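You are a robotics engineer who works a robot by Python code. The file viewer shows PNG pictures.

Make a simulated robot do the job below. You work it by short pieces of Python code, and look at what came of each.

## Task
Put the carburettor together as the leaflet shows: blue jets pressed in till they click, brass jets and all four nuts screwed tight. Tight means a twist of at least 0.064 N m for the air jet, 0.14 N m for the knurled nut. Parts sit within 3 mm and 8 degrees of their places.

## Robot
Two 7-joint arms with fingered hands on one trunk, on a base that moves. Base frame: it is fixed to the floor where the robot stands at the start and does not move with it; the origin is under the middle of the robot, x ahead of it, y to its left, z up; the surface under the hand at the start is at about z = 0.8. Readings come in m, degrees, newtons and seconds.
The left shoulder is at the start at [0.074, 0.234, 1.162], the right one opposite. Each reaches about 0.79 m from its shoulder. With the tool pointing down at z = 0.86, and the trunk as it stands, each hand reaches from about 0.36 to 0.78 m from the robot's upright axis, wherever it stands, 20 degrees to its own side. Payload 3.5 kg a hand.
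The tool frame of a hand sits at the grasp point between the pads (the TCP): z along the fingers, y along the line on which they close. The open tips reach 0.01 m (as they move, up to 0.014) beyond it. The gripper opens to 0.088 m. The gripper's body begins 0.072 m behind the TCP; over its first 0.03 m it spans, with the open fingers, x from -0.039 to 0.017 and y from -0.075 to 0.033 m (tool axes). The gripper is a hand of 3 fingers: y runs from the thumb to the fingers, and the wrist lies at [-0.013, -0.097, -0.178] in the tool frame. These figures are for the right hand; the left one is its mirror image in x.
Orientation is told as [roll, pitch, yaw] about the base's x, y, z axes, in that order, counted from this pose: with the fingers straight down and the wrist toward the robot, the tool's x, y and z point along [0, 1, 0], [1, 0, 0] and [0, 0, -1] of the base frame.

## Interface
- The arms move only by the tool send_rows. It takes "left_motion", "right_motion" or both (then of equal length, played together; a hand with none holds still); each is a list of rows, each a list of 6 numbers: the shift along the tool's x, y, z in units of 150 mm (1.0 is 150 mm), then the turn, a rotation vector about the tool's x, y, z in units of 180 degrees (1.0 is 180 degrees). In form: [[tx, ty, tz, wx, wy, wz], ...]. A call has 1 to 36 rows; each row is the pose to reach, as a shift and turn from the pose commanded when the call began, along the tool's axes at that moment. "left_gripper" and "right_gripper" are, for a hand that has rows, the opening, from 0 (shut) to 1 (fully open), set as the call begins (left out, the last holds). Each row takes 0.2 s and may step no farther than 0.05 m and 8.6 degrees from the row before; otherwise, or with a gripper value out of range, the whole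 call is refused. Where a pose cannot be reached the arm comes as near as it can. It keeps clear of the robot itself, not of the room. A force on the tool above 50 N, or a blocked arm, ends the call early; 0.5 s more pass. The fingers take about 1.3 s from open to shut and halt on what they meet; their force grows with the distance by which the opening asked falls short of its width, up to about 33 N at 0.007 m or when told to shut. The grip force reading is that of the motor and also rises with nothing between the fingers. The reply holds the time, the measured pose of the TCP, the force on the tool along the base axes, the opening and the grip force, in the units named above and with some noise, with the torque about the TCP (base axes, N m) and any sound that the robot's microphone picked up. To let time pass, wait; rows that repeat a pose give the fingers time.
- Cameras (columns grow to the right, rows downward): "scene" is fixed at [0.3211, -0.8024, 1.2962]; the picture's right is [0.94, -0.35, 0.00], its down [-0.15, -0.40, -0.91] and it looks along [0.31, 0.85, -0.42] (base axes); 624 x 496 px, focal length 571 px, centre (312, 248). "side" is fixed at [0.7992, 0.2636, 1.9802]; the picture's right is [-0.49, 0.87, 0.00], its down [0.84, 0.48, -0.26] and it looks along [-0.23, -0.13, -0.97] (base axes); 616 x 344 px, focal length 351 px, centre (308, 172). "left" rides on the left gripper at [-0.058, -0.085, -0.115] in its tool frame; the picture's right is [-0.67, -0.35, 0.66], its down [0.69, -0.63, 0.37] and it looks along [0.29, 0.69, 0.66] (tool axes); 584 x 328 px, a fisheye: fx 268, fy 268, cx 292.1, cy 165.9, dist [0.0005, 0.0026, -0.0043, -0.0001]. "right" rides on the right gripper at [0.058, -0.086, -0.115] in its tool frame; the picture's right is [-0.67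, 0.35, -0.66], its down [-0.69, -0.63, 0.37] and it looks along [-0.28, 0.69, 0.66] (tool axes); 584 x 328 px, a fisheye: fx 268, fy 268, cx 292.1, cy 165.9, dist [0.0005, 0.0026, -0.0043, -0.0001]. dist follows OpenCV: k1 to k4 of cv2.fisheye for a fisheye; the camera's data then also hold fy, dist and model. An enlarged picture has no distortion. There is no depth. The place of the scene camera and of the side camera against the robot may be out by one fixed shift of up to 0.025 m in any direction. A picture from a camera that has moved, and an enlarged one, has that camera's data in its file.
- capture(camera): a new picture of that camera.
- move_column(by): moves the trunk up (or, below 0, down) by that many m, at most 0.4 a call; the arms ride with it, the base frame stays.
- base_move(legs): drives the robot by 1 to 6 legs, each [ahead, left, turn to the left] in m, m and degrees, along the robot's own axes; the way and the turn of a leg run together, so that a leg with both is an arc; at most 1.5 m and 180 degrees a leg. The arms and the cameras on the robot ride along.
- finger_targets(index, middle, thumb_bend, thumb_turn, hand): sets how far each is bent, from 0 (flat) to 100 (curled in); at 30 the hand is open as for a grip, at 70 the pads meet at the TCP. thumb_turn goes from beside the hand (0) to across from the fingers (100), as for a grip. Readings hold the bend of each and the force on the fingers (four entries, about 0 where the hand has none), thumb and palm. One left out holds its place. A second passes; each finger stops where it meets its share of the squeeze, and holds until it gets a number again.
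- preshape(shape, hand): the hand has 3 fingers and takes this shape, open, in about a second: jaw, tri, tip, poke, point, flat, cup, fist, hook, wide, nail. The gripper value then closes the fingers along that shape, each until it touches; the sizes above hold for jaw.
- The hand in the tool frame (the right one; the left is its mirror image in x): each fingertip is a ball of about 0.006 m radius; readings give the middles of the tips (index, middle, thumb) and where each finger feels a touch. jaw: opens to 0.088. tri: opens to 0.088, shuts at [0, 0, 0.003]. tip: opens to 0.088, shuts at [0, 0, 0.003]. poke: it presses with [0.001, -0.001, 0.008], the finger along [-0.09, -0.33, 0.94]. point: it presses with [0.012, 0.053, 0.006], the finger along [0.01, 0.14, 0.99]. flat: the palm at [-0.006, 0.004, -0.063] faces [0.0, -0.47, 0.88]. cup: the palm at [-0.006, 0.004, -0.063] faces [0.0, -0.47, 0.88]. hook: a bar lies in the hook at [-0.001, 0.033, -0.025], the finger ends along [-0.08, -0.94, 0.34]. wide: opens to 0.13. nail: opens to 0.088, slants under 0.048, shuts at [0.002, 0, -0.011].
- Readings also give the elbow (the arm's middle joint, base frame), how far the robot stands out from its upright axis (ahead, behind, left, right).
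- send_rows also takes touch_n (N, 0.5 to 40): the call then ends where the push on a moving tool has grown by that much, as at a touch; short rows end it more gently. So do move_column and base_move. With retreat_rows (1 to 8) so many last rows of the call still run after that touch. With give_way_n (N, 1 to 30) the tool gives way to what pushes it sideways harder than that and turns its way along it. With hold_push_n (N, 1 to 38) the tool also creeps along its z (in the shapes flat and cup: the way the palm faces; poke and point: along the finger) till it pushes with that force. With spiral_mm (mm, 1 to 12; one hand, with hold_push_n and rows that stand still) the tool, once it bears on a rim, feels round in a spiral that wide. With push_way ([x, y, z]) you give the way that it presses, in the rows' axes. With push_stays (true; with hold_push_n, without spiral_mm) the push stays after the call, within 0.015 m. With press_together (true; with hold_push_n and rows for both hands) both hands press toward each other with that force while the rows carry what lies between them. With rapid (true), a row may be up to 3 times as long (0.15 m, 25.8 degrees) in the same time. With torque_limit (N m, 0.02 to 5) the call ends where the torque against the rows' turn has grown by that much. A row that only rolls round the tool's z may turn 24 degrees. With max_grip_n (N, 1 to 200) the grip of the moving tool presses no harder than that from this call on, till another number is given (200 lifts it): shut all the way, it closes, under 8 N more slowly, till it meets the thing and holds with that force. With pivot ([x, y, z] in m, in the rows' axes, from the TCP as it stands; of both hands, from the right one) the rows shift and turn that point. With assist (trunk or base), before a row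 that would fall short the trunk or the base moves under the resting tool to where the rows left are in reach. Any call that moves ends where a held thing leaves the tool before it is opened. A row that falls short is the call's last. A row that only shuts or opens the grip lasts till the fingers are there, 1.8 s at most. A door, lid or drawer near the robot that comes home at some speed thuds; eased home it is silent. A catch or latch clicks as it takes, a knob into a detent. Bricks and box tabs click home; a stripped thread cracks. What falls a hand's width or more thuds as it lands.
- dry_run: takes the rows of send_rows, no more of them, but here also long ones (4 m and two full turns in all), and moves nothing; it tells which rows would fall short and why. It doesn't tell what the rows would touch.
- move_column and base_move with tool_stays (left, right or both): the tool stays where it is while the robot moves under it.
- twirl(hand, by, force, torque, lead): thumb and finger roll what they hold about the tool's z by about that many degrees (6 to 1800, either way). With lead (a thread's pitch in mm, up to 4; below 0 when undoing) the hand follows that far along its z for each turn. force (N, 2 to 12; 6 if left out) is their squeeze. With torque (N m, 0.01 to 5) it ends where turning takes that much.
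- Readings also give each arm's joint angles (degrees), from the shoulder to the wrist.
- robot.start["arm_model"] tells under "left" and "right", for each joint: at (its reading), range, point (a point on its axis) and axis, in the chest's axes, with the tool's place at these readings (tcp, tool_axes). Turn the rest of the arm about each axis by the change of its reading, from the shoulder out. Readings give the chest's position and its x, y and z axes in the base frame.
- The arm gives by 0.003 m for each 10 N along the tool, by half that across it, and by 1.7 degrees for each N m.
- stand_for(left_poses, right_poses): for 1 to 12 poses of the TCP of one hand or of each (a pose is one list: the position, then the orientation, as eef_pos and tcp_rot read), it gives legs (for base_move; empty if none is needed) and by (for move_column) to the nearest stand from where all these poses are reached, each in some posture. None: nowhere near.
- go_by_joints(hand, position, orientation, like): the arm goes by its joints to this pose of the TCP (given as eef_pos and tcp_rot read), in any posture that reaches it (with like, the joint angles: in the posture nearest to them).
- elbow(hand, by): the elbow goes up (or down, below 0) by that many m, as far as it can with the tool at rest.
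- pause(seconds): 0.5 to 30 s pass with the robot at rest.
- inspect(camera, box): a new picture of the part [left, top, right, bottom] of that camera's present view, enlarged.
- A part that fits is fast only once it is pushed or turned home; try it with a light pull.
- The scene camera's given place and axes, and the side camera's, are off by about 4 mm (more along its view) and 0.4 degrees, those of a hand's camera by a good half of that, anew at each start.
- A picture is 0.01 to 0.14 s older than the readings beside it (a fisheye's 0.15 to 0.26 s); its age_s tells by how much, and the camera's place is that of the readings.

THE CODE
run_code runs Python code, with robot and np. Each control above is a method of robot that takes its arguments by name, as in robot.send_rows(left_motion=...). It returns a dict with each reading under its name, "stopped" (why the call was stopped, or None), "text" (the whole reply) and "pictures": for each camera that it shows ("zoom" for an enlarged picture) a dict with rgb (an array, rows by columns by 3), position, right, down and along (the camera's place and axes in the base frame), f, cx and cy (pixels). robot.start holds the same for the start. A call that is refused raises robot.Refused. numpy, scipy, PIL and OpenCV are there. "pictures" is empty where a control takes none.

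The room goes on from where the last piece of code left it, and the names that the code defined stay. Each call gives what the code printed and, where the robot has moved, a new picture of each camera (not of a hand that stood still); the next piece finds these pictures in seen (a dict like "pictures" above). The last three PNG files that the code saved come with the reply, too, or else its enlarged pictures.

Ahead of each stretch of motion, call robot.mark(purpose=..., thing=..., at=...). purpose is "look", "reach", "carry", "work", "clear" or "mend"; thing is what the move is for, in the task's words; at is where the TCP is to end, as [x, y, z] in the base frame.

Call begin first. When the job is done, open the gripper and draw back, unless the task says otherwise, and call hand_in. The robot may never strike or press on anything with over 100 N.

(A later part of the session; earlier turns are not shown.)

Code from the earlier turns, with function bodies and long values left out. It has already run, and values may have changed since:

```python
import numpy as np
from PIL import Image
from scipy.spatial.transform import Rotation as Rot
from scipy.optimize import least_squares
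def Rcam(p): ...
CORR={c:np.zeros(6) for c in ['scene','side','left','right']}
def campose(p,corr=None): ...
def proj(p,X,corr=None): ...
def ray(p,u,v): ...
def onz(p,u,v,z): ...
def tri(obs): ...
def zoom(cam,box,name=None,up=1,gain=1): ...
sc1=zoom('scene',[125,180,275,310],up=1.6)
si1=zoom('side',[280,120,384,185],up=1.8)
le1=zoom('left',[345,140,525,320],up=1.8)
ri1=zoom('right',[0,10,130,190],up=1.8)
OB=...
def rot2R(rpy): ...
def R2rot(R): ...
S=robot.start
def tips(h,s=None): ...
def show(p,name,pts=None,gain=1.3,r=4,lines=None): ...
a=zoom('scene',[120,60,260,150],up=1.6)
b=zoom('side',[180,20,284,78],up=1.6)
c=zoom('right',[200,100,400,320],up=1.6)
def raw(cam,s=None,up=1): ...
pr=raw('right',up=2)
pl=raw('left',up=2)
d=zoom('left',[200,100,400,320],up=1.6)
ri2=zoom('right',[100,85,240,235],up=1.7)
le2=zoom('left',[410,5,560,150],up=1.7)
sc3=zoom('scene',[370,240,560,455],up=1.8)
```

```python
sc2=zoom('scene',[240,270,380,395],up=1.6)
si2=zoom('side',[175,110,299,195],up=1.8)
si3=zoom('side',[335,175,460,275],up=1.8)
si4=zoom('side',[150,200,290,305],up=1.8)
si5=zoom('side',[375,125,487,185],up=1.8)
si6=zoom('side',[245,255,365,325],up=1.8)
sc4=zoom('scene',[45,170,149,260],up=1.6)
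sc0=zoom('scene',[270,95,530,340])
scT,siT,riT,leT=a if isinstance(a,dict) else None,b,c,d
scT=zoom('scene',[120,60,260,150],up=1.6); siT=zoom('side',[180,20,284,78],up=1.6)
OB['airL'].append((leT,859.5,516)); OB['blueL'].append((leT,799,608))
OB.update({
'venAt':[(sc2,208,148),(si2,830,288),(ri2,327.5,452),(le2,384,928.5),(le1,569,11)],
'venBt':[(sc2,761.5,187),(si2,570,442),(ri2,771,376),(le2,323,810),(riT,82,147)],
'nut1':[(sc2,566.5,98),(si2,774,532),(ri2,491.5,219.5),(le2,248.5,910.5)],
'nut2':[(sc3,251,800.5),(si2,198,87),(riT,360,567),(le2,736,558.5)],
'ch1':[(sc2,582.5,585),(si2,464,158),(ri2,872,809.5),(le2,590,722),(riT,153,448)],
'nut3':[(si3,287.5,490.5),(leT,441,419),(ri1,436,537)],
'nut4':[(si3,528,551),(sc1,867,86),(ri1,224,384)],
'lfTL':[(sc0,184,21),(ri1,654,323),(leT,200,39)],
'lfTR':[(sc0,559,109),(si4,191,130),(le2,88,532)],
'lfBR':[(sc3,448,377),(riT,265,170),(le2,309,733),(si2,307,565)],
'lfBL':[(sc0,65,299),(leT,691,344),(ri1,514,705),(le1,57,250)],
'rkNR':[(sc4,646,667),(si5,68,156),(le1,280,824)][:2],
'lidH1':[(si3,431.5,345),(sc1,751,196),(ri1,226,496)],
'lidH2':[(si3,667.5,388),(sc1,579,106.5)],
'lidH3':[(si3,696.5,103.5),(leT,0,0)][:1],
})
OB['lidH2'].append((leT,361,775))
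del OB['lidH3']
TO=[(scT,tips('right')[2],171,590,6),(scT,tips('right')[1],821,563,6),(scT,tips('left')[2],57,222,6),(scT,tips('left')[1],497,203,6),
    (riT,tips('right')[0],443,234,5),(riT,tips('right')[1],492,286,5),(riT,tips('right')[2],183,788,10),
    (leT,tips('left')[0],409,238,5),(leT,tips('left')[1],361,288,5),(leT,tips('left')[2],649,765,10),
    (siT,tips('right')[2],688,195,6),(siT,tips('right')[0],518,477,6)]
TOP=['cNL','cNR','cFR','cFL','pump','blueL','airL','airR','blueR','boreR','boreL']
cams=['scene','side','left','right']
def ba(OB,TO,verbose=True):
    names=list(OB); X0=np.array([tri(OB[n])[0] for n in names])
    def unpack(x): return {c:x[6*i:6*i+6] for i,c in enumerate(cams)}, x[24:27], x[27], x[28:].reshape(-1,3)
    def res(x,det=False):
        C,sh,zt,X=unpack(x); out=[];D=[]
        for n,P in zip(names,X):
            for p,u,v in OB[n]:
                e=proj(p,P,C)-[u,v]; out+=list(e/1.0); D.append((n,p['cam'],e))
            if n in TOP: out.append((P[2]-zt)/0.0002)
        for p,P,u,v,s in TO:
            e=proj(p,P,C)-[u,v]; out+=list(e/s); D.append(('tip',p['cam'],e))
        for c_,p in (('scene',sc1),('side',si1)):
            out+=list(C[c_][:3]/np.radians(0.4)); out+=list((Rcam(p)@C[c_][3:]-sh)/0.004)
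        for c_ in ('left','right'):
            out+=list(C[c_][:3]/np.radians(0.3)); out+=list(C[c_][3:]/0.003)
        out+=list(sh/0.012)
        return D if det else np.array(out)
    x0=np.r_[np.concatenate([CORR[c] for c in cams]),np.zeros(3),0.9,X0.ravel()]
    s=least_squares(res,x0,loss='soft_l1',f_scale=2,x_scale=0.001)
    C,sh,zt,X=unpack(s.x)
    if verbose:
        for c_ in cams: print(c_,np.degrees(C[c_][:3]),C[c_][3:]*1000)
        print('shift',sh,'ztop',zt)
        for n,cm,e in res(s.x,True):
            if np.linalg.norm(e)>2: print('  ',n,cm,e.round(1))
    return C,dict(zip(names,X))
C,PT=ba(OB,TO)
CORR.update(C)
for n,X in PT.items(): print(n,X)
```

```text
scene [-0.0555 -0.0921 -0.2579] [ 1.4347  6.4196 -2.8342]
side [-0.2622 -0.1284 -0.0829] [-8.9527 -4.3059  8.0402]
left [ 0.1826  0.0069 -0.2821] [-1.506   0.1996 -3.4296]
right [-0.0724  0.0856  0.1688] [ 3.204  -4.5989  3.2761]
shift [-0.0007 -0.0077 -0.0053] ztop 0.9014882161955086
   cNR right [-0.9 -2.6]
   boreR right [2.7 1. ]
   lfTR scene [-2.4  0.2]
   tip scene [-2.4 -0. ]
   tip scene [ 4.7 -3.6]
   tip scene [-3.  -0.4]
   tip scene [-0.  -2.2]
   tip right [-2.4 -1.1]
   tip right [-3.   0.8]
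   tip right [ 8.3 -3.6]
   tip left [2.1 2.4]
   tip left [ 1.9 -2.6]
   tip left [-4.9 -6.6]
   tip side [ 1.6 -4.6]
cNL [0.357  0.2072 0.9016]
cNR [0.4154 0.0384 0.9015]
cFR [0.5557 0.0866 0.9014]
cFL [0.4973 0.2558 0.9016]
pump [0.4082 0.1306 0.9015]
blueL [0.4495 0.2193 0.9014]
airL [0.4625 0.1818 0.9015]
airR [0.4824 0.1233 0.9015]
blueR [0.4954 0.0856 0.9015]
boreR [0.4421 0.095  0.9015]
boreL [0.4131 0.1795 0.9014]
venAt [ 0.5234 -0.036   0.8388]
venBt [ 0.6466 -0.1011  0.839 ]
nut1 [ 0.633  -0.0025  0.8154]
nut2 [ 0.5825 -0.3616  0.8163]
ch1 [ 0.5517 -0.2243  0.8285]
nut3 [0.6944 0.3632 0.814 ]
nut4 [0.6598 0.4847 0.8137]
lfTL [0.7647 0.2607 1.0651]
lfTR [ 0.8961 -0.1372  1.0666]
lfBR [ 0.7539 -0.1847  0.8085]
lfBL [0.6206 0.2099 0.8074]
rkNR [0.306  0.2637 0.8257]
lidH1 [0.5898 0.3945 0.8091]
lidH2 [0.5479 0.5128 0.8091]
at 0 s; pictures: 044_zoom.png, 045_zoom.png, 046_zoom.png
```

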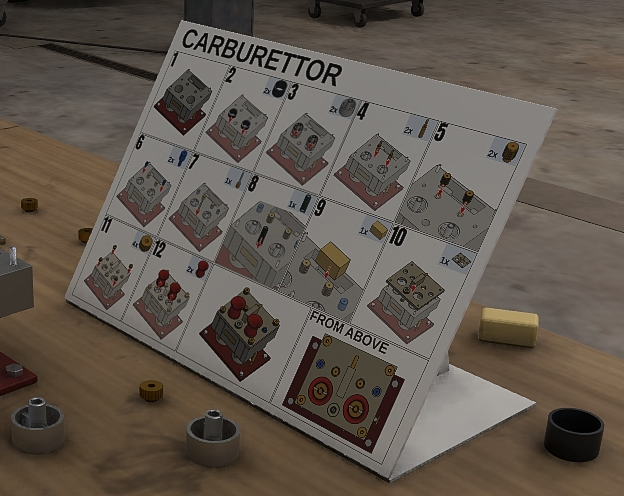

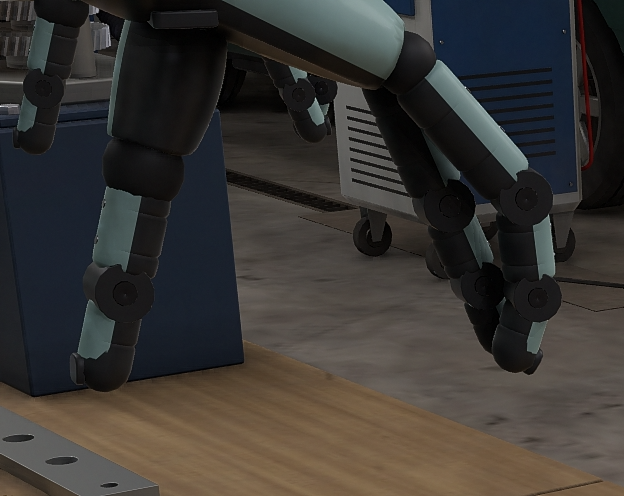

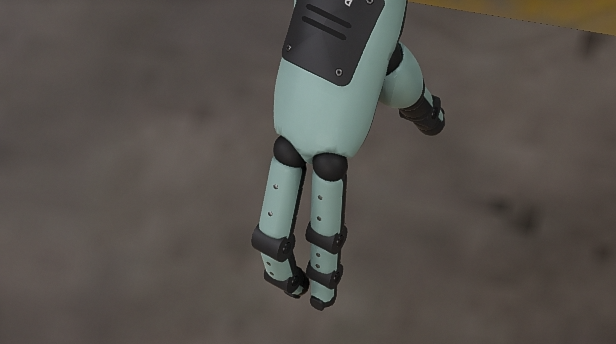

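```python
from scipy import ndimage as ndi
def blank(): Image.new('RGB',(8,8)).save('z.png')
def zoomat(cam,X,half=None,up=1,s=None):
    """6x zoom centred on world point X; half = half-size in raw px"""
    base=dict(robot.capture(camera=cam)['pictures'][cam]); base['cam']=cam
    u,v=proj(base,np.array(X,float)); H,W=base['rgb'].shape[:2]
    if half is None: hw,hh={'scene':(52,41.3),'side':(51.3,28.7)}.get(cam,(40,40))
    else: hw,hh=(half,half*H/W) if cam in('scene','side') else (half,half)
    u=np.clip(u,hw,W-hw); v=np.clip(v,hh,H-hh)
    return zoom(cam,[u-hw,v-hh,u+hw,v+hh],up=up)
def sample(p,X,gray=True):
    uv=proj(p,X.reshape(-1,3)); im=p['rgb'].astype(float)
    if gray: return ndi.map_coordinates(im.mean(2),[uv[:,1]-.5,uv[:,0]-.5],order=1,cval=np.nan).reshape(X.shape[:-1])
    return np.stack([ndi.map_coordinates(im[...,k],[uv[:,1]-.5,uv[:,0]-.5],order=1,cval=0) for k in range(3)],-1).reshape(X.shape[:-1]+(3,))
def fitcircle(p,c,r,dr=0.002,sign=0,ang=None,fixr=False,it=3):
    """edge fit of a horizontal circle; sign=+1: brighter outside"""
    c=np.array(c,float); A=np.radians(np.arange(0,360,5) if ang is None else np.array(ang))
    for k in range(it):
        rr=r+np.linspace(-dr,dr,81); D=np.c_[np.cos(A),np.sin(A),0*A]
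        I=sample(p,c+D[:,None,:]*rr[None,:,None]); ok=~np.isnan(I).any(1); I=np.nan_to_num(I)
        G=ndi.gaussian_filter1d(I,max(1,0.00012/(dr/40)),axis=1,order=1); G=np.abs(G) if sign==0 else G*sign
        j=G[:,3:-3].argmax(1)+3; E=(c+D*rr[j][:,None])[ok]
        f=(lambda x:np.hypot(E[:,0]-x[0],E[:,1]-x[1])-(r if fixr else x[2]))
        s=least_squares(f,[c[0],c[1],r],loss='cauchy',f_scale=0.00015,x_scale=0.001)
        c[:2]=s.x[:2]; r=r if fixr else s.x[2]; dr=max(dr*0.6,0.0006)
    return c,r,float(np.median(np.abs(s.fun)))
def circ(c,r,n=48):
    A=np.linspace(0,2*np.pi,n+1); return np.array(c)+r*np.c_[np.cos(A),np.sin(A),0*A]
ZT=0.9015
for n,r0 in (('boreR',.021),('boreL',.021),('pump',.0085),('airR',.0065),('airL',.0065),('blueR',.004),('blueL',.004)):
    for cam in ('scene','side','left'):
        p=zoomat(cam,PT[n]); c_,r_,e=fitcircle(p,PT[n],r0,sign=1)
        print(n,cam,c_,round(2000*r_,2),round(e*1000,2))
print('ch2',tri([(si4,267,170),(sc3,833,259)]))
print('float',tri([(si4,467,457),(sc3,697,40)]))
print('trA',onz(si6,186,284,0.86),'trB',onz(si6,855.5,421,0.86))
blank()
```

```text
boreR scene [0.4426 0.0949 0.9015] 42.5 0.12
boreR side [0.4426 0.095  0.9015] 42.9 0.06
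boreR left [0.4429 0.0952 0.9015] 42.93 0.06
boreL scene [0.4134 0.1793 0.9014] 42.41 0.15
boreL side [0.4136 0.1799 0.9014] 42.95 0.08
boreL left [0.4137 0.1799 0.9014] 42.85 0.07
pump scene [0.4082 0.1301 0.9015] 16.85 0.12
pump side [0.4082 0.1306 0.9015] 17.1 0.06
pump left [0.4085 0.1307 0.9015] 17.23 0.03
airR scene [0.4823 0.1231 0.9015] 12.9 0.09
airR side [0.4825 0.1233 0.9015] 13.24 0.06
airR left [0.4825 0.1235 0.9015] 13.29 0.04
airL scene [0.4622 0.1811 0.9015] 12.76 0.11
airL side [0.4624 0.1818 0.9015] 13.17 0.05
airL left [0.4625 0.1819 0.9015] 13.25 0.02
blueR scene [0.4952 0.0855 0.9015] 7.97 0.1
blueR side [0.4954 0.0856 0.9015] 8.23 0.04
blueR left [0.4956 0.0858 0.9015] 8.35 0.04
blueL scene [0.4493 0.2187 0.9014] 7.79 0.14
blueL side [0.4494 0.2196 0.9014] 8.22 0.04
blueL left [0.4495 0.2196 0.9014] 8.28 0.04
ch2 (array([ 0.9185, -0.1899,  0.8287]), [np.float64(0.0), np.float64(0.0)])
float (array([ 0.9893, -0.0096,  0.8301]), [np.float64(0.12), np.float64(0.12)])
trA [0.9203 0.1652 0.86  ] trB [0.8458 0.3845 0.86  ]
at 0 s; pictures: z.png
```

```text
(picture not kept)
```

```python
dv=PT['blueL']-PT['blueR']+PT['cNL']-PT['cNR']+PT['cFL']-PT['cFR']; 
TH=np.arctan2(-dv[0],dv[1]); print('yaw',np.degrees(TH))
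U=np.array([np.cos(TH),np.sin(TH),0]); V=np.array([-np.sin(TH),np.cos(TH),0]); Z=np.array([0,0,1.])
def bf(X): X=np.array(X); return np.array([X@U,X@V,X[2]])
for n,X in PT.items(): print(n,bf(X))
def wid(p,u1,u2,v,X):
    R,t=campose(p); 
    _,d1=ray(p,u1,v);_,d2=ray(p,u2,v)
    return np.arccos(d1@d2)*np.linalg.norm(X-t)
def zat(p,X,v):
    zs=np.linspace(0.7,1.1,4001); vv=proj(p,np.c_[np.full(4001,X[0]),np.full(4001,X[1]),zs])[:,1]
    return zs[np.argmin(abs(vv-v))]
def front(p,X,r):
    t=campose(p)[1]; d=t-X; d[2]=0; return X+d/np.linalg.norm(d)*r
print('choke OD',wid(sc2,485,681.5,585,PT['ch1']),'bottom',zat(sc2,front(sc2,PT['ch1'],.0207),739))
print('venA OD',wid(sc2,126.5,293,197,PT['venAt']),'rim z',zat(sc2,PT['venAt'],197),'bottom',zat(sc2,front(sc2,PT['venAt'],.0205),310),'tube',wid(sc2,181,236,150,PT['venAt']))
print('venB OD',wid(sc2,677,846,236,PT['venBt']),'rim z',zat(sc2,PT['venBt'],236),'bottom',zat(sc2,front(sc2,PT['venBt'],.0205),353))
print('nut OD',wid(sc3,214,288,803,PT['nut2']),'hole',wid(sc3,239.5,263,800,PT['nut2']),'knurl bottom',zat(sc3,front(sc3,PT['nut2'],.0095),851))
for n,(a_,b_) in {'tubeL':((228,106),(1037,337)),'tubeR':((283,148),(909,314)),'air2':((357,290),(750,315)),'air1':((418,338),(624,292)),'blue2':((481,394),(497,272)),'blue1':((547,447),(372,249)),'plunger':((592,355),(275,194)),'spring':((686,530),(129,199))}.items():
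    X,e=tri([(sc4,*a_),(si5,*b_)]); PT[n]=X; print(n,X,bf(X),e)
print('tube top dia',wid(sc4,271,299,175,PT['tubeR']),'body',wid(sc4,273,322,235,PT['tubeR']),'shoulder z',zat(sc4,PT['tubeR'],230),'rack z',zat(sc4,PT['tubeR'],298))
print('air dia',wid(sc4,381,456,350,PT['air1']),'z',zat(sc4,PT['air1'],390))
print('blue dia',wid(sc4,517,579,452,PT['blue1']),'z',zat(sc4,PT['blue1'],497))
print('plunger dia',wid(sc4,580,610,385,PT['plunger']),'hole',wid(sc4,585,665,557,PT['plunger']))
print('spring dia',wid(sc4,655,722,570,PT['spring']))
for n,o in {'sNL':[(sc1,170,172),(si1,826,163),(le1,322,651)],'sNR':[(sc1,420.5,335),(si1,369,81),(le1,591,249)],'sFR':[(sc1,818,226),(si1,300,432),(le1,234,122)],'sFL':[(sc1,544,82),(si1,768,519),(le1,43,425)]}.items():
    X,e=tri(o); PT[n]=X; print(n,X,bf(X),e)
blank()
```

```text
yaw 19.026946559138718
cNL [0.4051 0.0795 0.9016]
cNR [ 0.4052 -0.0991  0.9015]
cFR [ 0.5535 -0.0992  0.9014]
cFL [0.5535 0.0797 0.9016]
pump [ 0.4285 -0.0096  0.9015]
blueL [0.4964 0.0608 0.9014]
airL [0.4965 0.0211 0.9015]
airR [ 0.4962 -0.0407  0.9015]
blueR [ 0.4962 -0.0806  0.9015]
boreR [ 0.449  -0.0543  0.9015]
boreL [0.4491 0.035  0.9014]
venAt [ 0.4831 -0.2046  0.8388]
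venBt [ 0.5783 -0.3064  0.839 ]
nut1 [ 0.5976 -0.2087  0.8154]
nut2 [ 0.4328 -0.5318  0.8163]
ch1 [ 0.4484 -0.3919  0.8285]
nut3 [0.7748 0.117  0.814 ]
nut4 [0.7818 0.2432 0.8137]
lfTL [ 0.8079 -0.0028  1.0651]
lfTR [ 0.8025 -0.4218  1.0666]
lfBR [ 0.6525 -0.4204  0.8085]
lfBL [ 0.6551 -0.0039  0.8074]
rkNR [0.3753 0.1495 0.8257]
lidH1 [0.6862 0.1807 0.8091]
lidH2 [0.6852 0.3062 0.8091]
choke OD 0.04144843343882106 bottom 0.8047
venA OD 0.04168579495962643 rim z 0.8246 bottom 0.8039 tube 0.013786480323654706
venB OD 0.041562136274119144 rim z 0.8249 bottom 0.8038
nut OD 0.020513304201531815 hole 0.006516925343678901 knurl bottom 0.8066
tubeL [0.2211 0.5718 0.8668] [0.3955 0.4685 0.8668] [np.float64(0.15), np.float64(0.15)]
tubeR [0.2349 0.5317 0.8667] [0.3954 0.426  0.8667] [np.float64(0.32), np.float64(0.32)]
air2 [0.2487 0.4914 0.8404] [0.3953 0.3835 0.8404] [np.float64(0.27), np.float64(0.27)]
air1 [0.2626 0.4506 0.8405] [0.3952 0.3404 0.8405] [np.float64(0.45), np.float64(0.45)]
blue2 [0.2766 0.4102 0.8389] [0.3952 0.2976 0.8389] [np.float64(0.2), np.float64(0.2)]
blue1 [0.2904 0.3694 0.839 ] [0.395  0.2545 0.839 ] [np.float64(0.27), np.float64(0.27)]
plunger [0.3045 0.3293 0.8749] [0.3952 0.2121 0.8749] [np.float64(0.19), np.float64(0.19)]
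spring [0.3185 0.2886 0.8465] [0.3952 0.169  0.8465] [np.float64(0.17), np.float64(0.17)]
tube top dia 0.0066385192680350515 body 0.011647063050696106 shoulder z 0.8442000000000001 rack z 0.8255
air dia 0.017249396329856417 z 0.8265
blue dia 0.013686567626261774 z 0.8262
plunger dia 0.006392708866055469 hole 0.01713056244712426
spring dia 0.014127273375712778
sNL [0.3719 0.2003 0.9178] [0.4168 0.0682 0.9178] [np.float64(0.16), np.float64(0.19), np.float64(0.28)]
sNR [0.4223 0.0531 0.9186] [ 0.4166 -0.0875  0.9186] [np.float64(0.04), np.float64(0.34), np.float64(0.34)]
sFR [0.541  0.0943 0.9182] [ 0.5422 -0.0872  0.9182] [np.float64(0.4), np.float64(0.71), np.float64(0.7)]
sFL [0.4903 0.2409 0.9178] [0.542  0.0679 0.9178] [np.float64(0.31), np.float64(0.2), np.float64(0.43)]
at 0 s; pictures: z.png
```

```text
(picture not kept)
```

```python
def wb(u,v,z): return u*U+v*V+z*Z
YB=np.degrees(TH)
sd=raw('side')
for uv in [(0,65),(300,108),(610,160),(0,258),(300,308),(490,342),(185,90),(128,277),(495,145),(490,340)]: print(uv,bf(onz(sd,*uv,0.804)))
PT['ch2']=np.array([0.9185,-0.1899,0.8287]); PT['float']=np.array([0.9893,-0.0096,0.8301])
def sf(**k):
    try:
        r=robot.stand_for(**k); return r['text']
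    except Exception as e: return 'ERR '+str(e)
for nm,h,P,o in [('ch2','right',[*PT['ch2'][:2],0.828],[0,0,YB]),('ch2','right',[*PT['ch2'][:2],0.828],[0,0,YB+30]),('ch2','right',[*PT['ch2'][:2],0.828],[0,-25,YB+20]),
                 ('float','right',[*PT['float'][:2],0.825],[0,0,YB+60]),('float','right',[*PT['float'][:2],0.825],[0,-30,YB+60]),
                 ('trA','left',[0.9203,0.1652,0.85],[0,0,YB-70]),('trA','left',[0.9203,0.1652,0.85],[0,-30,YB-60]),('trB','left',[0.8458,0.3845,0.85],[0,0,YB-20]),('trB','left',[0.8458,0.3845,0.85],[0,-30,YB-20]),
                 ('nut4','left',[*PT['nut4'][:2],0.81],[0,0,YB]),('body','right',[*PT['sFL'][:2],0.92],[0,0,YB]),('ch1','right',[*PT['ch1'][:2],0.828],[0,0,YB])]:
    print(nm,o,sf(**{h+'_poses':[[float(x) for x in P]+[float(x) for x in o]]}))
blank()
```

```text
(0, 65) [ 0.3368 -1.2954  0.804 ]
(300, 108) [ 0.3009 -0.1542  0.804 ]
(610, 160) [0.2947 0.941  0.804 ]
(0, 258) [ 0.9993 -1.0082  0.804 ]
(300, 308) [ 0.9678 -0.0241  0.804 ]
(490, 342) [0.9556 0.5638 0.804 ]
(185, 90) [ 0.3084 -0.5835  0.804 ]
(128, 277) [ 0.9788 -0.5818  0.804 ]
(495, 145) [0.313  0.5463 0.804 ]
(490, 340) [0.9499 0.5635 0.804 ]
ch2 [0, 0, np.float64(19.026946559138718)] legs: [[0.15, 0.0, 0.0], [0.0, 0.0, 30.0]]
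by: -0.1
ch2 [0, 0, np.float64(49.02694655913872)] legs: [[0.225, -0.15, 0.0], [0.0, 0.0, 15.0]]
by: -0.1
ch2 [0, -25, np.float64(39.02694655913872)] legs: [[0.15, 0.0, 0.0], [0.0, 0.0, 30.0]]
by: -0.1
float [0, 0, np.float64(79.02694655913872)] legs: [[0.225, -0.225, 0.0], [0.0, 0.0, 60.0]]
by: -0.1
float [0, -30, np.float64(79.02694655913872)] legs: [[0.225, -0.225, 0.0], [0.0, 0.0, 60.0]]
by: -0.1
trA [0, 0, np.float64(-50.97305344086128)] legs: [[0.15, 0.0, 0.0], [0.0, 0.0, -30.0]]
by: -0.1
trA [0, -30, np.float64(-40.97305344086128)] legs: [[0.15, 0.0, 0.0], [0.0, 0.0, -30.0]]
by: -0.1
trB [0, 0, np.float64(-0.9730534408612819)] legs: [[0.15, 0.0, 0.0], [0.0, 0.0, -15.0]]
by: -0.1
trB [0, -30, np.float64(-0.9730534408612819)] legs: [[0.075, 0.0, 0.0]]
by: -0.2
nut4 [0, 0, np.float64(19.026946559138718)] legs: []
by: -0.2
body [0, 0, np.float64(19.026946559138718)] legs: [[0.0, 0.15, 0.0]]
by: 0.0
ch1 [0, 0, np.float64(19.026946559138718)] legs: []
by: 0.0
at 0 s; pictures: scene, side, z.png
```

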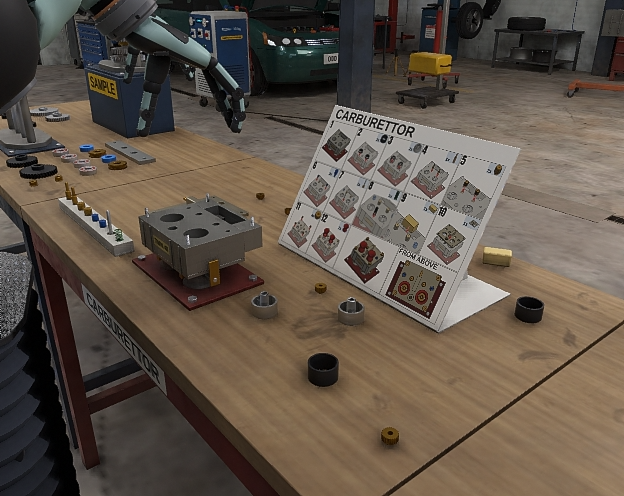

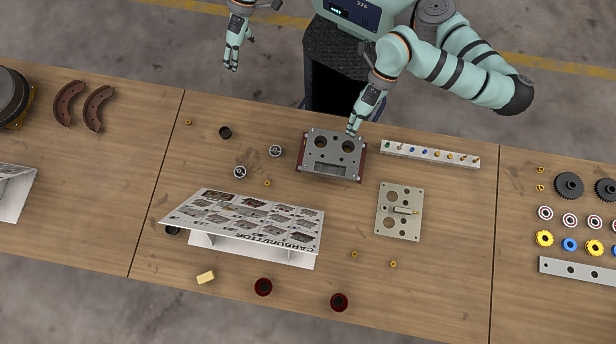

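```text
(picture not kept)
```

```python
p=zoom('side',[270,0,560,150],up=1.8); show(p,'a.png',[np.array([0,0,z]) for z in (0,0.3,0.6,0.8,1.0)]+[S['left_elbow'],S['chest position']],gain=1.6)
p=zoom('scene',[0,200,330,496],up=1.6); show(p,'b.png',gain=1.8)
p=zoom('left',[440,190,584,328],up=1.5); show(p,'c.png',gain=1.8)
```

```text
at 0 s; pictures: a.png, b.png, c.png
```

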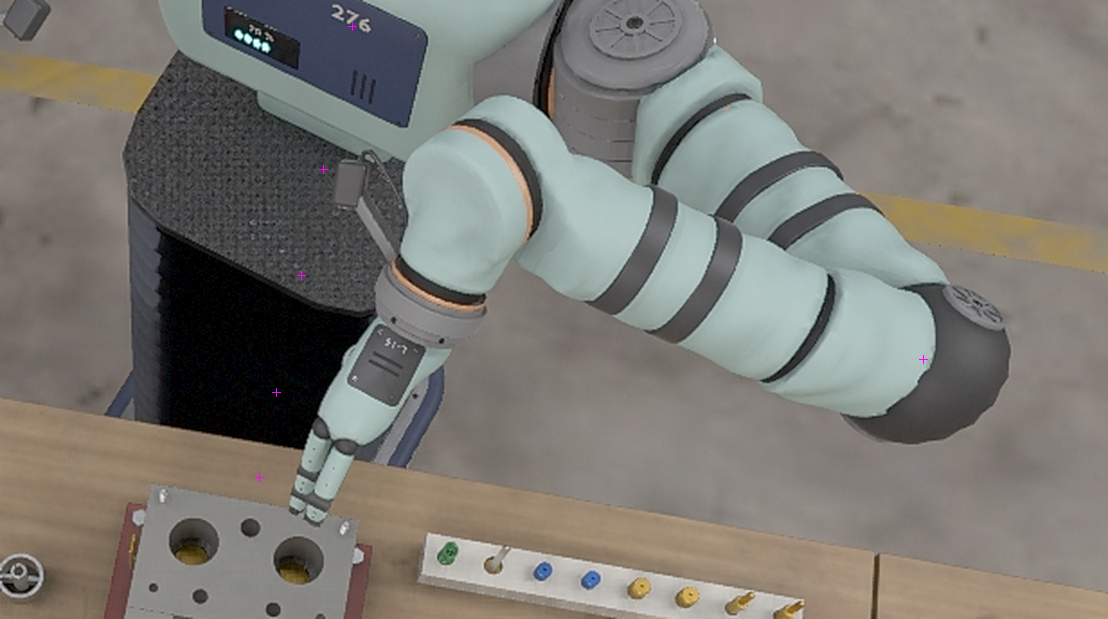

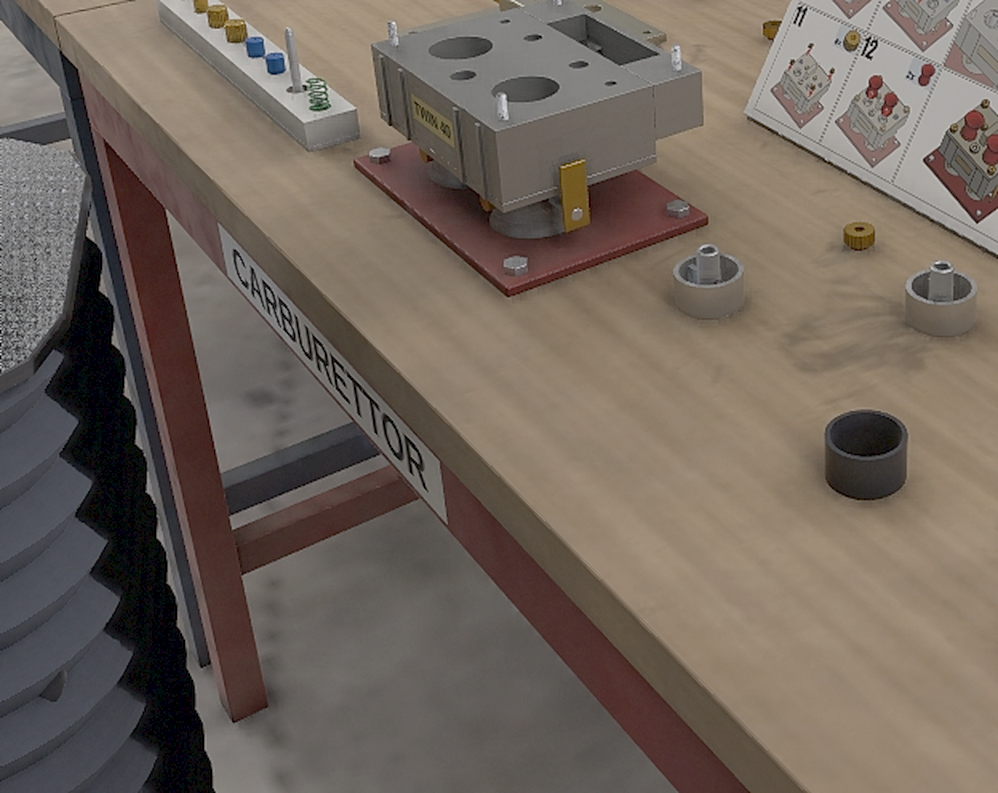

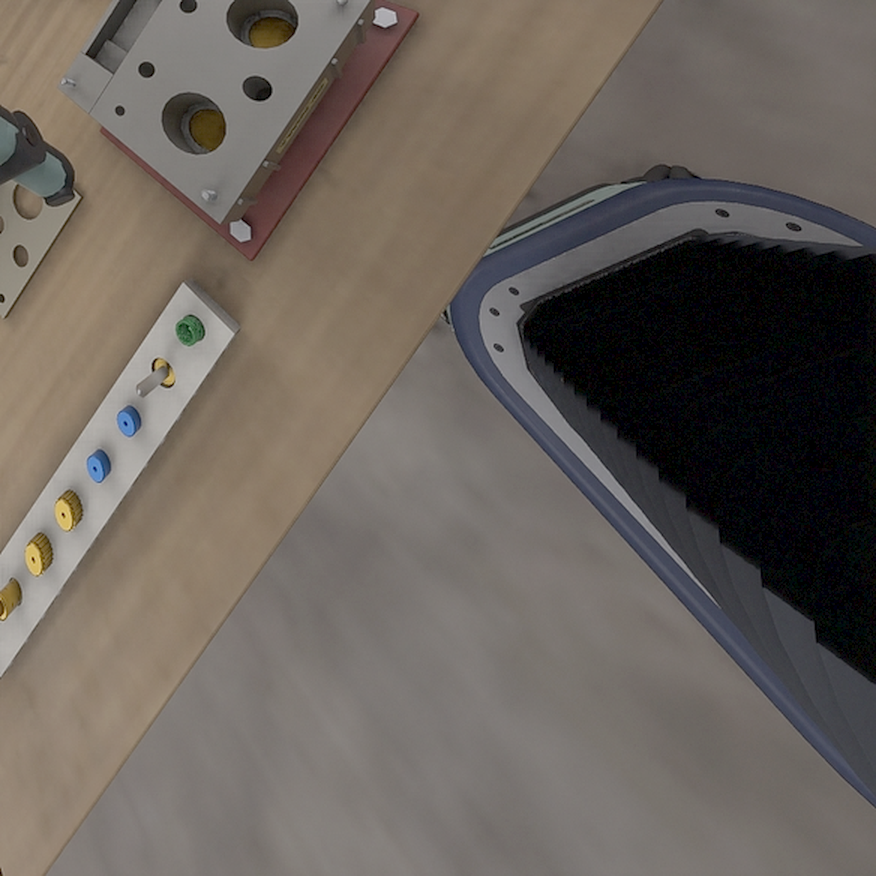

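```python
pa=zoom('side',[270,0,560,150],up=1.8); pb=zoom('scene',[0,200,330,496],up=1.6)
for o in [[(pa,131,197),(pb,70,320)],[(pa,322,309),(pb,88,195)],[(pa,125,155),(pb,30,365)],[(pa,363,315),(pb,76,150)]]: print(tri(o))
print('leg foot',bf(onz(pb,245,715,0)),'leg top', )
AM=S['arm_model']
def chest(s=None):
    s=s or S; return np.array(s['chest position']),np.array(s['chest axes']).T
def fk(h,q,ch=None):
    m=AM[h]; R=np.eye(3); t=np.zeros(3); pts=[];axs=[]
    for p_,a_,q0,qi in zip(m['point'],m['axis'],m['at'],q):
        p_=np.array(p_);a_=np.array(a_);a_=a_/np.linalg.norm(a_)
        pts.append(R@p_+t); axs.append(R@a_)
        Ri=Rot.from_rotvec(a_*np.radians(qi-q0)).as_matrix()
        t=t+R@(p_-Ri@p_); R=R@Ri
    P=R@np.array(m['tcp'])+t; Rt=R@np.array(m['tool_axes']).T
    c,Rc=ch or chest()
    return Rc@P+c,Rc@Rt,np.array(pts)@Rc.T+c,np.array(axs)@Rc.T
for h in('left','right'):
    P,R_,pts,axs=fk(h,AM[h]['at']); print(P,R2rot(R_)); print(pts); print((pts[-3:]-P)@R_); print(axs[-3:]@R_)
    print(np.linalg.norm(pts[1]-pts[3]),np.linalg.norm(pts[5]-pts[3]),np.linalg.norm(pts[5]-P))
blank()
```

```text
(array([ 0.1911, -0.1138,  0.9087]), [np.float64(4.82), np.float64(4.82)])
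(array([0.1835, 0.0833, 0.8775]), [np.float64(1.17), np.float64(1.17)])
(array([ 0.1674, -0.1393,  0.9089]), [np.float64(14.5), np.float64(14.5)])
(array([0.1774, 0.12  , 0.8906]), [np.float64(0.68), np.float64(0.68)])
leg foot [0.3256 0.4992 0.    ] leg top
[0.4151 0.1828 1.1475] [-0.0688 -0.1215  0.0453]
[[0.0526 0.173  1.1426]
 [0.0751 0.2336 1.1613]
 [0.1212 0.3078 1.1844]
 [0.2478 0.4646 1.2526]
 [0.2864 0.3833 1.2859]
 [0.3179 0.1956 1.325 ]
 [0.3511 0.1955 1.2812]]
[[ 0.2004 -0.1282 -0.139 ]
 [ 0.0127 -0.0968 -0.1778]
 [ 0.0126 -0.0637 -0.1339]]
[[ 0.9663 -0.1617  0.2001]
 [ 0.3448 -0.9354  0.0785]
 [-0.0001 -0.6017 -0.7987]]
0.30253496116687556 0.2872577144379383 0.20282534758017648
[ 0.4071 -0.1727  1.1447] [ 0.0224 -0.064   0.0301]
[[ 0.0526 -0.1731  1.1426]
 [ 0.075  -0.2332  1.1631]
 [ 0.1207 -0.3063  1.1899]
 [ 0.2465 -0.4601  1.2662]
 [ 0.2829 -0.376   1.2948]
 [ 0.31   -0.1855  1.3224]
 [ 0.3432 -0.1855  1.2785]]
[[-0.2032 -0.1241 -0.1503]
 [-0.0127 -0.0969 -0.1779]
 [-0.0127 -0.0637 -0.1339]]
[[ 0.9799  0.1402 -0.1415]
 [ 0.642  -0.1631  0.7491]
 [-0.      0.6018  0.7986]]
0.30250830051488253 0.28741143694889565 0.2029251882785064
at 0 s; pictures: z.png
```

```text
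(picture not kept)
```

```python
def L(x): return [float(a) for a in x]
for u in (0.85,0.9,0.95,1.0,1.05,1.1,1.2):
    r=robot.stand_for(right_poses=[L(wb(u,-0.5,0.83))+[0,0,float(YB)]])
    lg=r.get('legs')
    print(u,r['text'].replace('\n',' '), bf([lg[0][0],lg[0][1],0]) if lg else None)
print(r.keys())
r=robot.dry_run(right_motion=[[0,0.4/0.15,0.3/0.15,0,0,0]]); print(r['text'])
blank()
```

```text
0.85 legs: [[0.225, -0.15, 0.0], [0.0, 0.0, 30.0]] by: -0.1 [ 0.1638 -0.2152  0.    ]
0.9 legs: [[0.225, -0.15, 0.0], [0.0, 0.0, 30.0]] by: -0.1 [ 0.1638 -0.2152  0.    ]
0.95 legs: [[0.225, -0.225, 0.0], [0.0, 0.0, 60.0]] by: -0.1 [ 0.1394 -0.2861  0.    ]
1.0 legs: [[1.2, 0.375, 0.0]] by: 0.0 [ 1.2567 -0.0367  0.    ]
1.05 legs: [[1.2, 0.375, 0.0]] by: 0.0 [ 1.2567 -0.0367  0.    ]
1.1 legs: [[1.2, 0.375, 0.0]] by: 0.0 [ 1.2567 -0.0367  0.    ]
1.2 legs: [[1.2, 0.375, 0.0]] by: 0.0 [ 1.2567 -0.0367  0.    ]
dict_keys(['stopped', 'text', 'legs', 'by', 'pictures'])
right hand would fall short: row 1 (row 1: joint 7 at its end (1 is at the shoulder); short by 0.074 m and 0.0 degrees; the last pose is in reach with the trunk moved by -0.15 m; with assist the robot looks for a place from which the rows are in reach)
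right fingertips at the last pose, as now bent (base frame): [[0.857, -0.167, 0.843], [0.858, -0.181, 0.842], [0.758, -0.172, 0.844]]
at 0 s; pictures: scene, side, z.png
```

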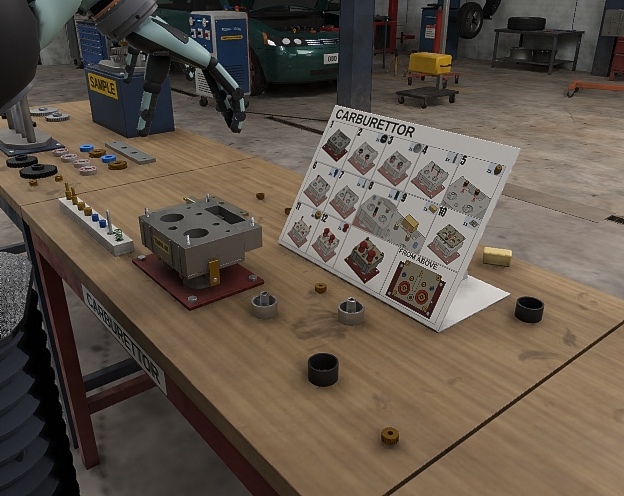

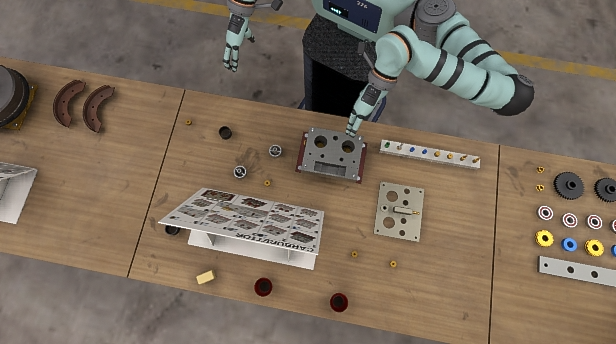

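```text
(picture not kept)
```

```python
for uv in [(178,50),(125,150),(131,197),(322,309),(363,315)]: print(uv,onz(pa,*uv,0.88))
for uv in [(0,372),(30,365),(70,320),(88,195),(76,150),(40,138),(0,140)]: print(uv,onz(pb,*uv,0.88))
print('leaflet foot',[bf(onz(si4,*uv,0.806)) for uv in [(362,260),(1106,411)]], bf(onz(sc3,751,224,0.806)))
# trumpets from the hand cameras and side
p1=zoom('right',[55,0,125,50],up=1.4); show(p1,'a.png',[[0.9203,0.1652,0.86],[0.8458,0.3845,0.86]])
p2=zoomat('side',[0.9893,-0.0096,0.82],up=1.5); show(p2,'b.png',[PT['float']])
p3=zoom('scene',[470,235,560,330],up=1.5); show(p3,'c.png',[PT['float'],PT['ch2']])
```

```text
(178, 50) [ 0.0077 -0.1647  0.88  ]
(125, 150) [ 0.1283 -0.1538  0.88  ]
(131, 197) [ 0.169  -0.1239  0.88  ]
(322, 309) [0.1836 0.0837 0.88  ]
(363, 315) [0.1706 0.1187 0.88  ]
(0, 372) [ 0.1595 -0.1052  0.88  ]
(30, 365) [ 0.1721 -0.1035  0.88  ]
(70, 320) [ 0.1867 -0.0665  0.88  ]
(88, 195) [0.1855 0.0766 0.88  ]
(76, 150) [0.1744 0.1437 0.88  ]
(40, 138) [0.152  0.1699 0.88  ]
(0, 140) [0.129 0.175 0.88 ]
leaflet foot [array([ 0.8437, -0.4223,  0.806 ]), array([ 0.8464, -0.0032,  0.806 ])] [ 0.8431 -0.4228  0.806 ]
at 0 s; pictures: a.png, b.png, c.png
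```

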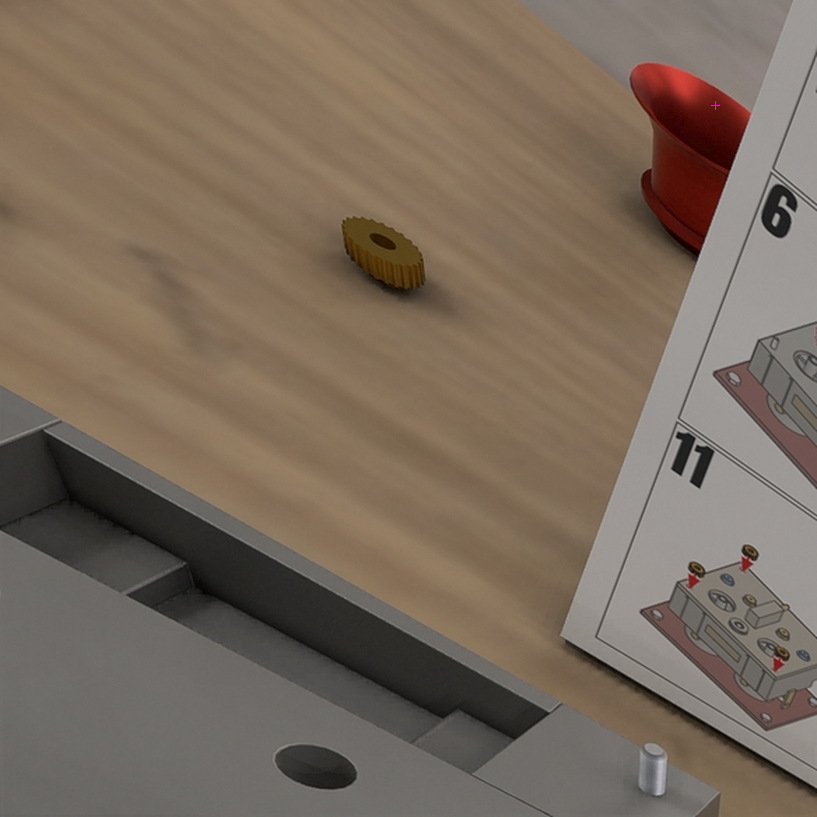

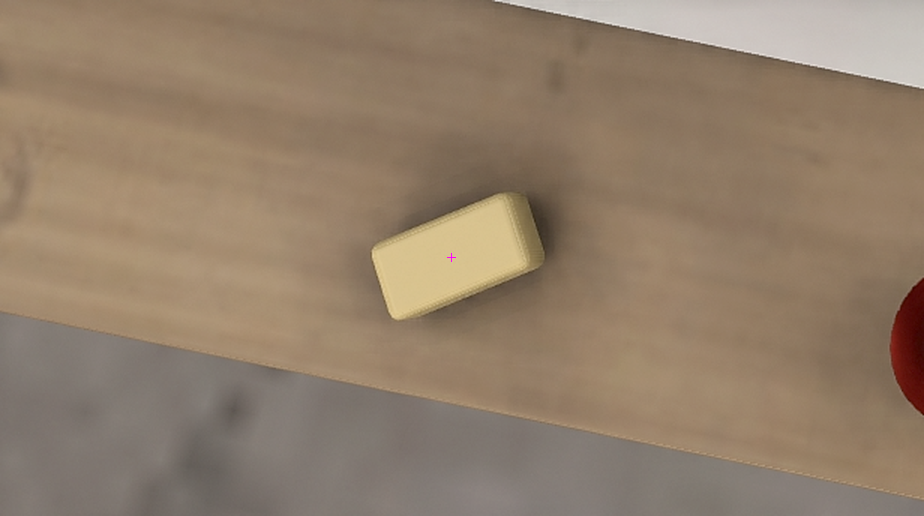

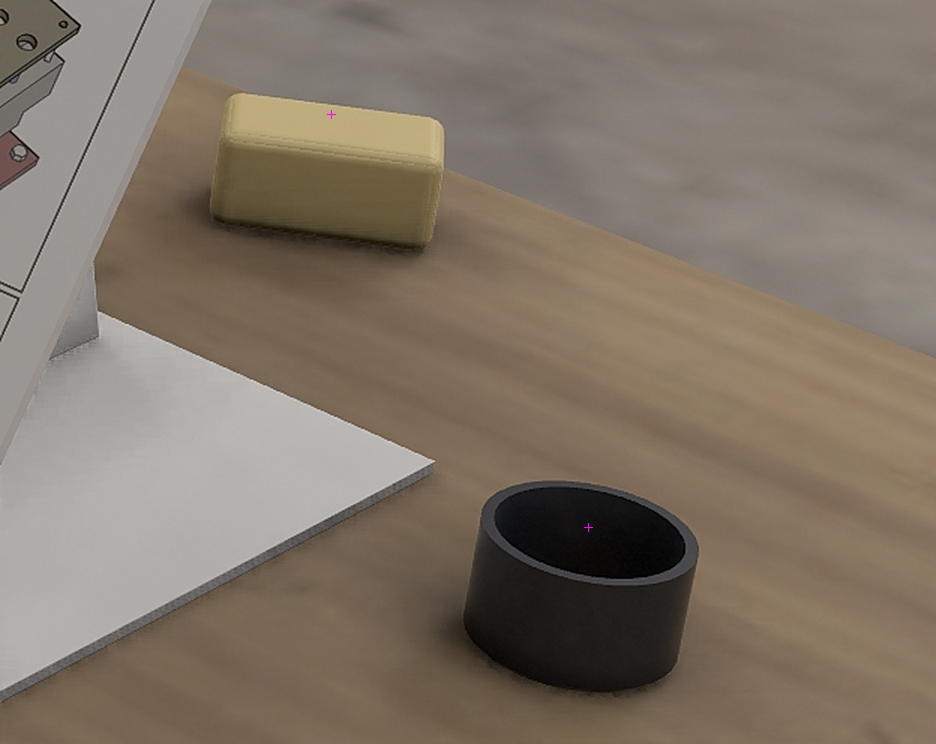

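```python
CH0=np.array(S['chest position']); RC0=np.array(S['chest axes']).T
def chest_at(ub,vb,phi,dz):
    Rz=Rot.from_euler('z',YB+phi,degrees=True).as_matrix()
    return wb(ub,vb,0)+Rz@(CH0+[0.001+0.002,0,dz]),Rz@RC0
def toolR(yaw,pitch=0,roll=0):
    """yaw from the bench's u; pitch>0 tips the fingers forward (along tool y), roll>0 tips them toward tool +x"""
    return rot2R([0,0,YB+yaw])@Rot.from_euler('x',-pitch,degrees=True).as_matrix()@Rot.from_euler('y',roll,degrees=True).as_matrix()
LF0=wb(0.653,-0.4215,0.805); LFa=V; LFb=(wb(0.805,-0.4215,1.066)-LF0); LFh=np.linalg.norm(LFb); LFb=LFb/LFh
def d_leaf(X):
    X=np.atleast_2d(X)-LF0; a=np.clip(X@LFa,0,0.42); b=np.clip(X@LFb,0,LFh)
    return np.linalg.norm(X-a[:,None]*LFa-b[:,None]*LFb,axis=1)
HANDS=np.array([[0,0.04,0,.012],[0,-0.04,0,.012],[0,0.045,-.03,.02],[0,-0.04,-.035,.015],[-.003,0.02,-.07,.025],[0,-0.04,-.07,.022],[-.01,-.02,-.095,.035],[-.012,-.05,-.12,.04],[-.013,-.075,-.15,.045],[.058,-.086,-.115,.025],[.03,-.08,-.125,.02]])
def spheres(h,q,ch):
    P,R_,pts,_=fk(h,q,ch); Hs=HANDS.copy()
    if h=='left': Hs[:,0]*=-1
    a=np.c_[P+Hs[:,:3]@R_.T,Hs[:,3]]
    t=np.linspace(0,1,7)[:,None]
    b=np.c_[pts[3]+(pts[5]-pts[3])*t,np.full(7,.05)]; c=np.c_[pts[1]+(pts[3]-pts[1])*t,np.full(7,.06)]
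    return np.r_[a,b,c]
def clear(h,q,ch):
    s=spheres(h,q,ch); return (d_leaf(s[:,:3])-s[:,3]).min(), (s[2:,2]-s[2:,3]-0.804).min()
def ik(h,P,R_,ch,q0,w=1e-4,lim=6):
    rg=np.array(AM[h]['range']); q0=np.clip(q0,rg[:,0]+lim+.1,rg[:,1]-lim-.1)
    def f(q):
        p,r,_,_=fk(h,q,ch); return np.r_[(p-P)*10,Rot.from_matrix(r@R_.T).as_rotvec()*2,w*(q-q0)]
    s=least_squares(f,q0,bounds=(rg[:,0]+lim,rg[:,1]-lim),max_nfev=60)
    return s.x,np.linalg.norm(s.fun[:6])/10
def wrist(h,P,R_): return P+R_@np.array([-.013 if h=='right' else .013,-.097,-.178])
def shoulder(h,ch): return ch[0]+ch[1]@np.array(AM[h]['point'][1])
fl=[onz(p2,*uv,0.829) for uv in [(372,247),(507,190),(532,268),(396,322)]]
print([bf(x) for x in fl]); dfl=bf(fl[1]-fl[0]+fl[2]-fl[3])/2; print(dfl,np.degrees(np.arctan2(dfl[1],dfl[0])),np.linalg.norm(dfl),np.linalg.norm(fl[3]-fl[0]),np.linalg.norm(fl[2]-fl[1]))
ch_=[bf(onz(si1,*uv,ZT)) for uv in [(395.5,389),(691.5,443),(675,537),(379,483)]]; print('chamber',ch_)
print('step L',tri([(sc1,650,232),(si1,620,449)]),bf(tri([(si1,609,520),(le1,128,342)])[0]),tri([(si1,609,520),(le1,128,342)])[1],'step R',bf(tri([(si1,447,490),(le1,193,241)])[0]),tri([(si1,447,490),(le1,193,241)])[1])
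import time; t0=time.time()
for stand in [(0.10,-0.30,60,-0.1),(0.10,-0.36,70,-0.12),(0.12,-0.42,80,-0.12)]:
  ch=chest_at(*stand); print(stand,bf(shoulder('right',ch)))
  for yaw,pi,ro in [(122.6,0,0),(122.6,0,-20),(122.6,0,-35),(122.6,15,-35),(32.6,0,30),(32.6,0,45),(32.6,-15,45)]:
    R_=toolR(yaw,pi,ro); P=np.r_[PT['float'][:2],0.824]; W=wrist('right',P,R_)
    q,e=ik('right',P,R_,ch,np.array([80,20,-50,40,-100,100,-100.]))
    print('  ',yaw,pi,ro,bf(W),round(np.linalg.norm(W-shoulder('right',ch)),3),q.round(0),round(e,4),np.round(clear('right',q,ch),3))
print(time.time()-t0); blank()
```

```text
[array([ 0.9338, -0.3599,  0.829 ]), array([ 0.9065, -0.3185,  0.829 ]), array([ 0.9303, -0.3033,  0.829 ]), array([ 0.9564, -0.3451,  0.829 ])]
[-0.0267  0.0416  0.    ] 122.71975822994062 0.04941278845674284 0.026983583162516537 0.028186997220319844
chamber [array([ 0.5163, -0.0601,  0.9015]), array([0.5165, 0.0401, 0.9015]), array([0.5494, 0.0399, 0.9015]), array([ 0.5493, -0.0596,  0.9015])]
step L (array([0.498 , 0.1827, 0.8909]), [np.float64(12.24), np.float64(12.24)]) [0.5442 0.0181 0.8886] [np.float64(0.11), np.float64(0.11)] step R [ 0.5441 -0.0369  0.8887] [np.float64(0.26), np.float64(0.26)]
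(0.1, -0.3, 60, -0.1) [ 0.341  -0.349   1.0631]
   122.6 0 0 [ 0.9953 -0.4063  1.002 ] 0.66 [  58.   82.  -91.   11. -158. -114.  -86.] 0.047 [-0.044  0.027]
   122.6 0 -20 [ 0.9434 -0.4395  0.9957] 0.613 [  53.   83.  -95.   11. -143. -107. -103.] 0.0132 [-0.041  0.027]
   122.6 0 -35 [ 0.9073 -0.4626  0.9773] 0.584 [ 17.  88. -26.  32. -52.  89.  14.] 0.0 [-0.007  0.025]
   122.6 15 -35 [ 0.9269 -0.4932  0.9469] 0.615 [ 36.  82. -73.  11. -19. 109.  -1.] 0.0129 [-0.013  0.025]
   32.6 0 30 [ 0.9044 -0.4683  0.9717] 0.583 [ 116.  121. -141.   83.  -73.   21. -166.] 0.0866 [-0.043  0.044]
   32.6 0 45 [ 0.9232 -0.4976  0.9407] 0.613 [ -24.   77.   28.   75.  -90.   42. -166.] 0.0965 [-0.006  0.032]
   32.6 -15 45 [ 0.9514 -0.4796  0.9618] 0.632 [ -19.   81.   23.   69.  -90.   56. -166.] 0.0973 [-0.006  0.02 ]
(0.1, -0.36, 70, -0.12) [ 0.3458 -0.3665  1.0431]
   122.6 0 0 [ 0.9953 -0.4063  1.002 ] 0.652 [  47.   89.  -86.   11. -150. -117.  -82.] 0.0412 [-0.033  0.027]
   122.6 0 -20 [ 0.9434 -0.4395  0.9957] 0.604 [  39.   90.  -89.   11. -135. -110. -100.] 0.0063 [-0.03   0.028]
   122.6 0 -35 [ 0.9073 -0.4626  0.9773] 0.573 [  28.  105.  -86.   43. -128.  -83. -132.] 0.0 [-0.012  0.025]
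   122.6 15 -35 [ 0.9269 -0.4932  0.9469] 0.603 [  25.   87.  -95.   11.  -94. -113. -109.] 0.0035 [-0.013  0.023]
   32.6 0 30 [ 0.9044 -0.4683  0.9717] 0.572 [ 128.  137. -139.   79.  -90.   34. -166.] 0.0757 [-0.024  0.032]
   32.6 0 45 [ 0.9232 -0.4976  0.9407] 0.601 [ 135.  141. -140.   77.  -83.   38. -166.] 0.0969 [-0.011  0.032]
   32.6 -15 45 [ 0.9514 -0.4796  0.9618] 0.621 [ 142.  140. -140.   70.  -90.   55. -166.] 0.0965 [-0.006  0.021]
(0.12, -0.42, 80, -0.12) [ 0.3632 -0.3837  1.0431]
   122.6 0 0 [ 0.9953 -0.4063  1.002 ] 0.634 [  29.   93.  -94.   11. -124. -120.  -80.] 0.0272 [-0.043  0.028]
   122.6 0 -20 [ 0.9434 -0.4395  0.9957] 0.585 [  18.  104.  -89.   35. -120.  -97. -112.] 0.0 [-0.028  0.028]
   122.6 0 -35 [ 0.9073 -0.4626  0.9773] 0.554 [  33.  113. -109.   56. -110.  -81. -142.] 0.0 [-0.017  0.025]
   122.6 15 -35 [ 0.9269 -0.4932  0.9469] 0.582 [  -2.  102.  -80.   40.  -87. -102. -126.] 0.0 [0.    0.022]
   32.6 0 30 [ 0.9044 -0.4683  0.9717] 0.552 [ 111.  141. -131.   82.  -80.   30. -166.] 0.067 [-0.014  0.03 ]
   32.6 0 45 [ 0.9232 -0.4976  0.9407] 0.581 [ 114.  141. -133.   79.  -69.   31. -166.] 0.0929 [-0.006  0.029]
   32.6 -15 45 [ 0.9514 -0.4796  0.9618] 0.601 [ 122.  141. -133.   72.  -78.   51. -166.] 0.088 [-0.007  0.019]
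5.997633695602417
at 0 s; pictures: z.png
```

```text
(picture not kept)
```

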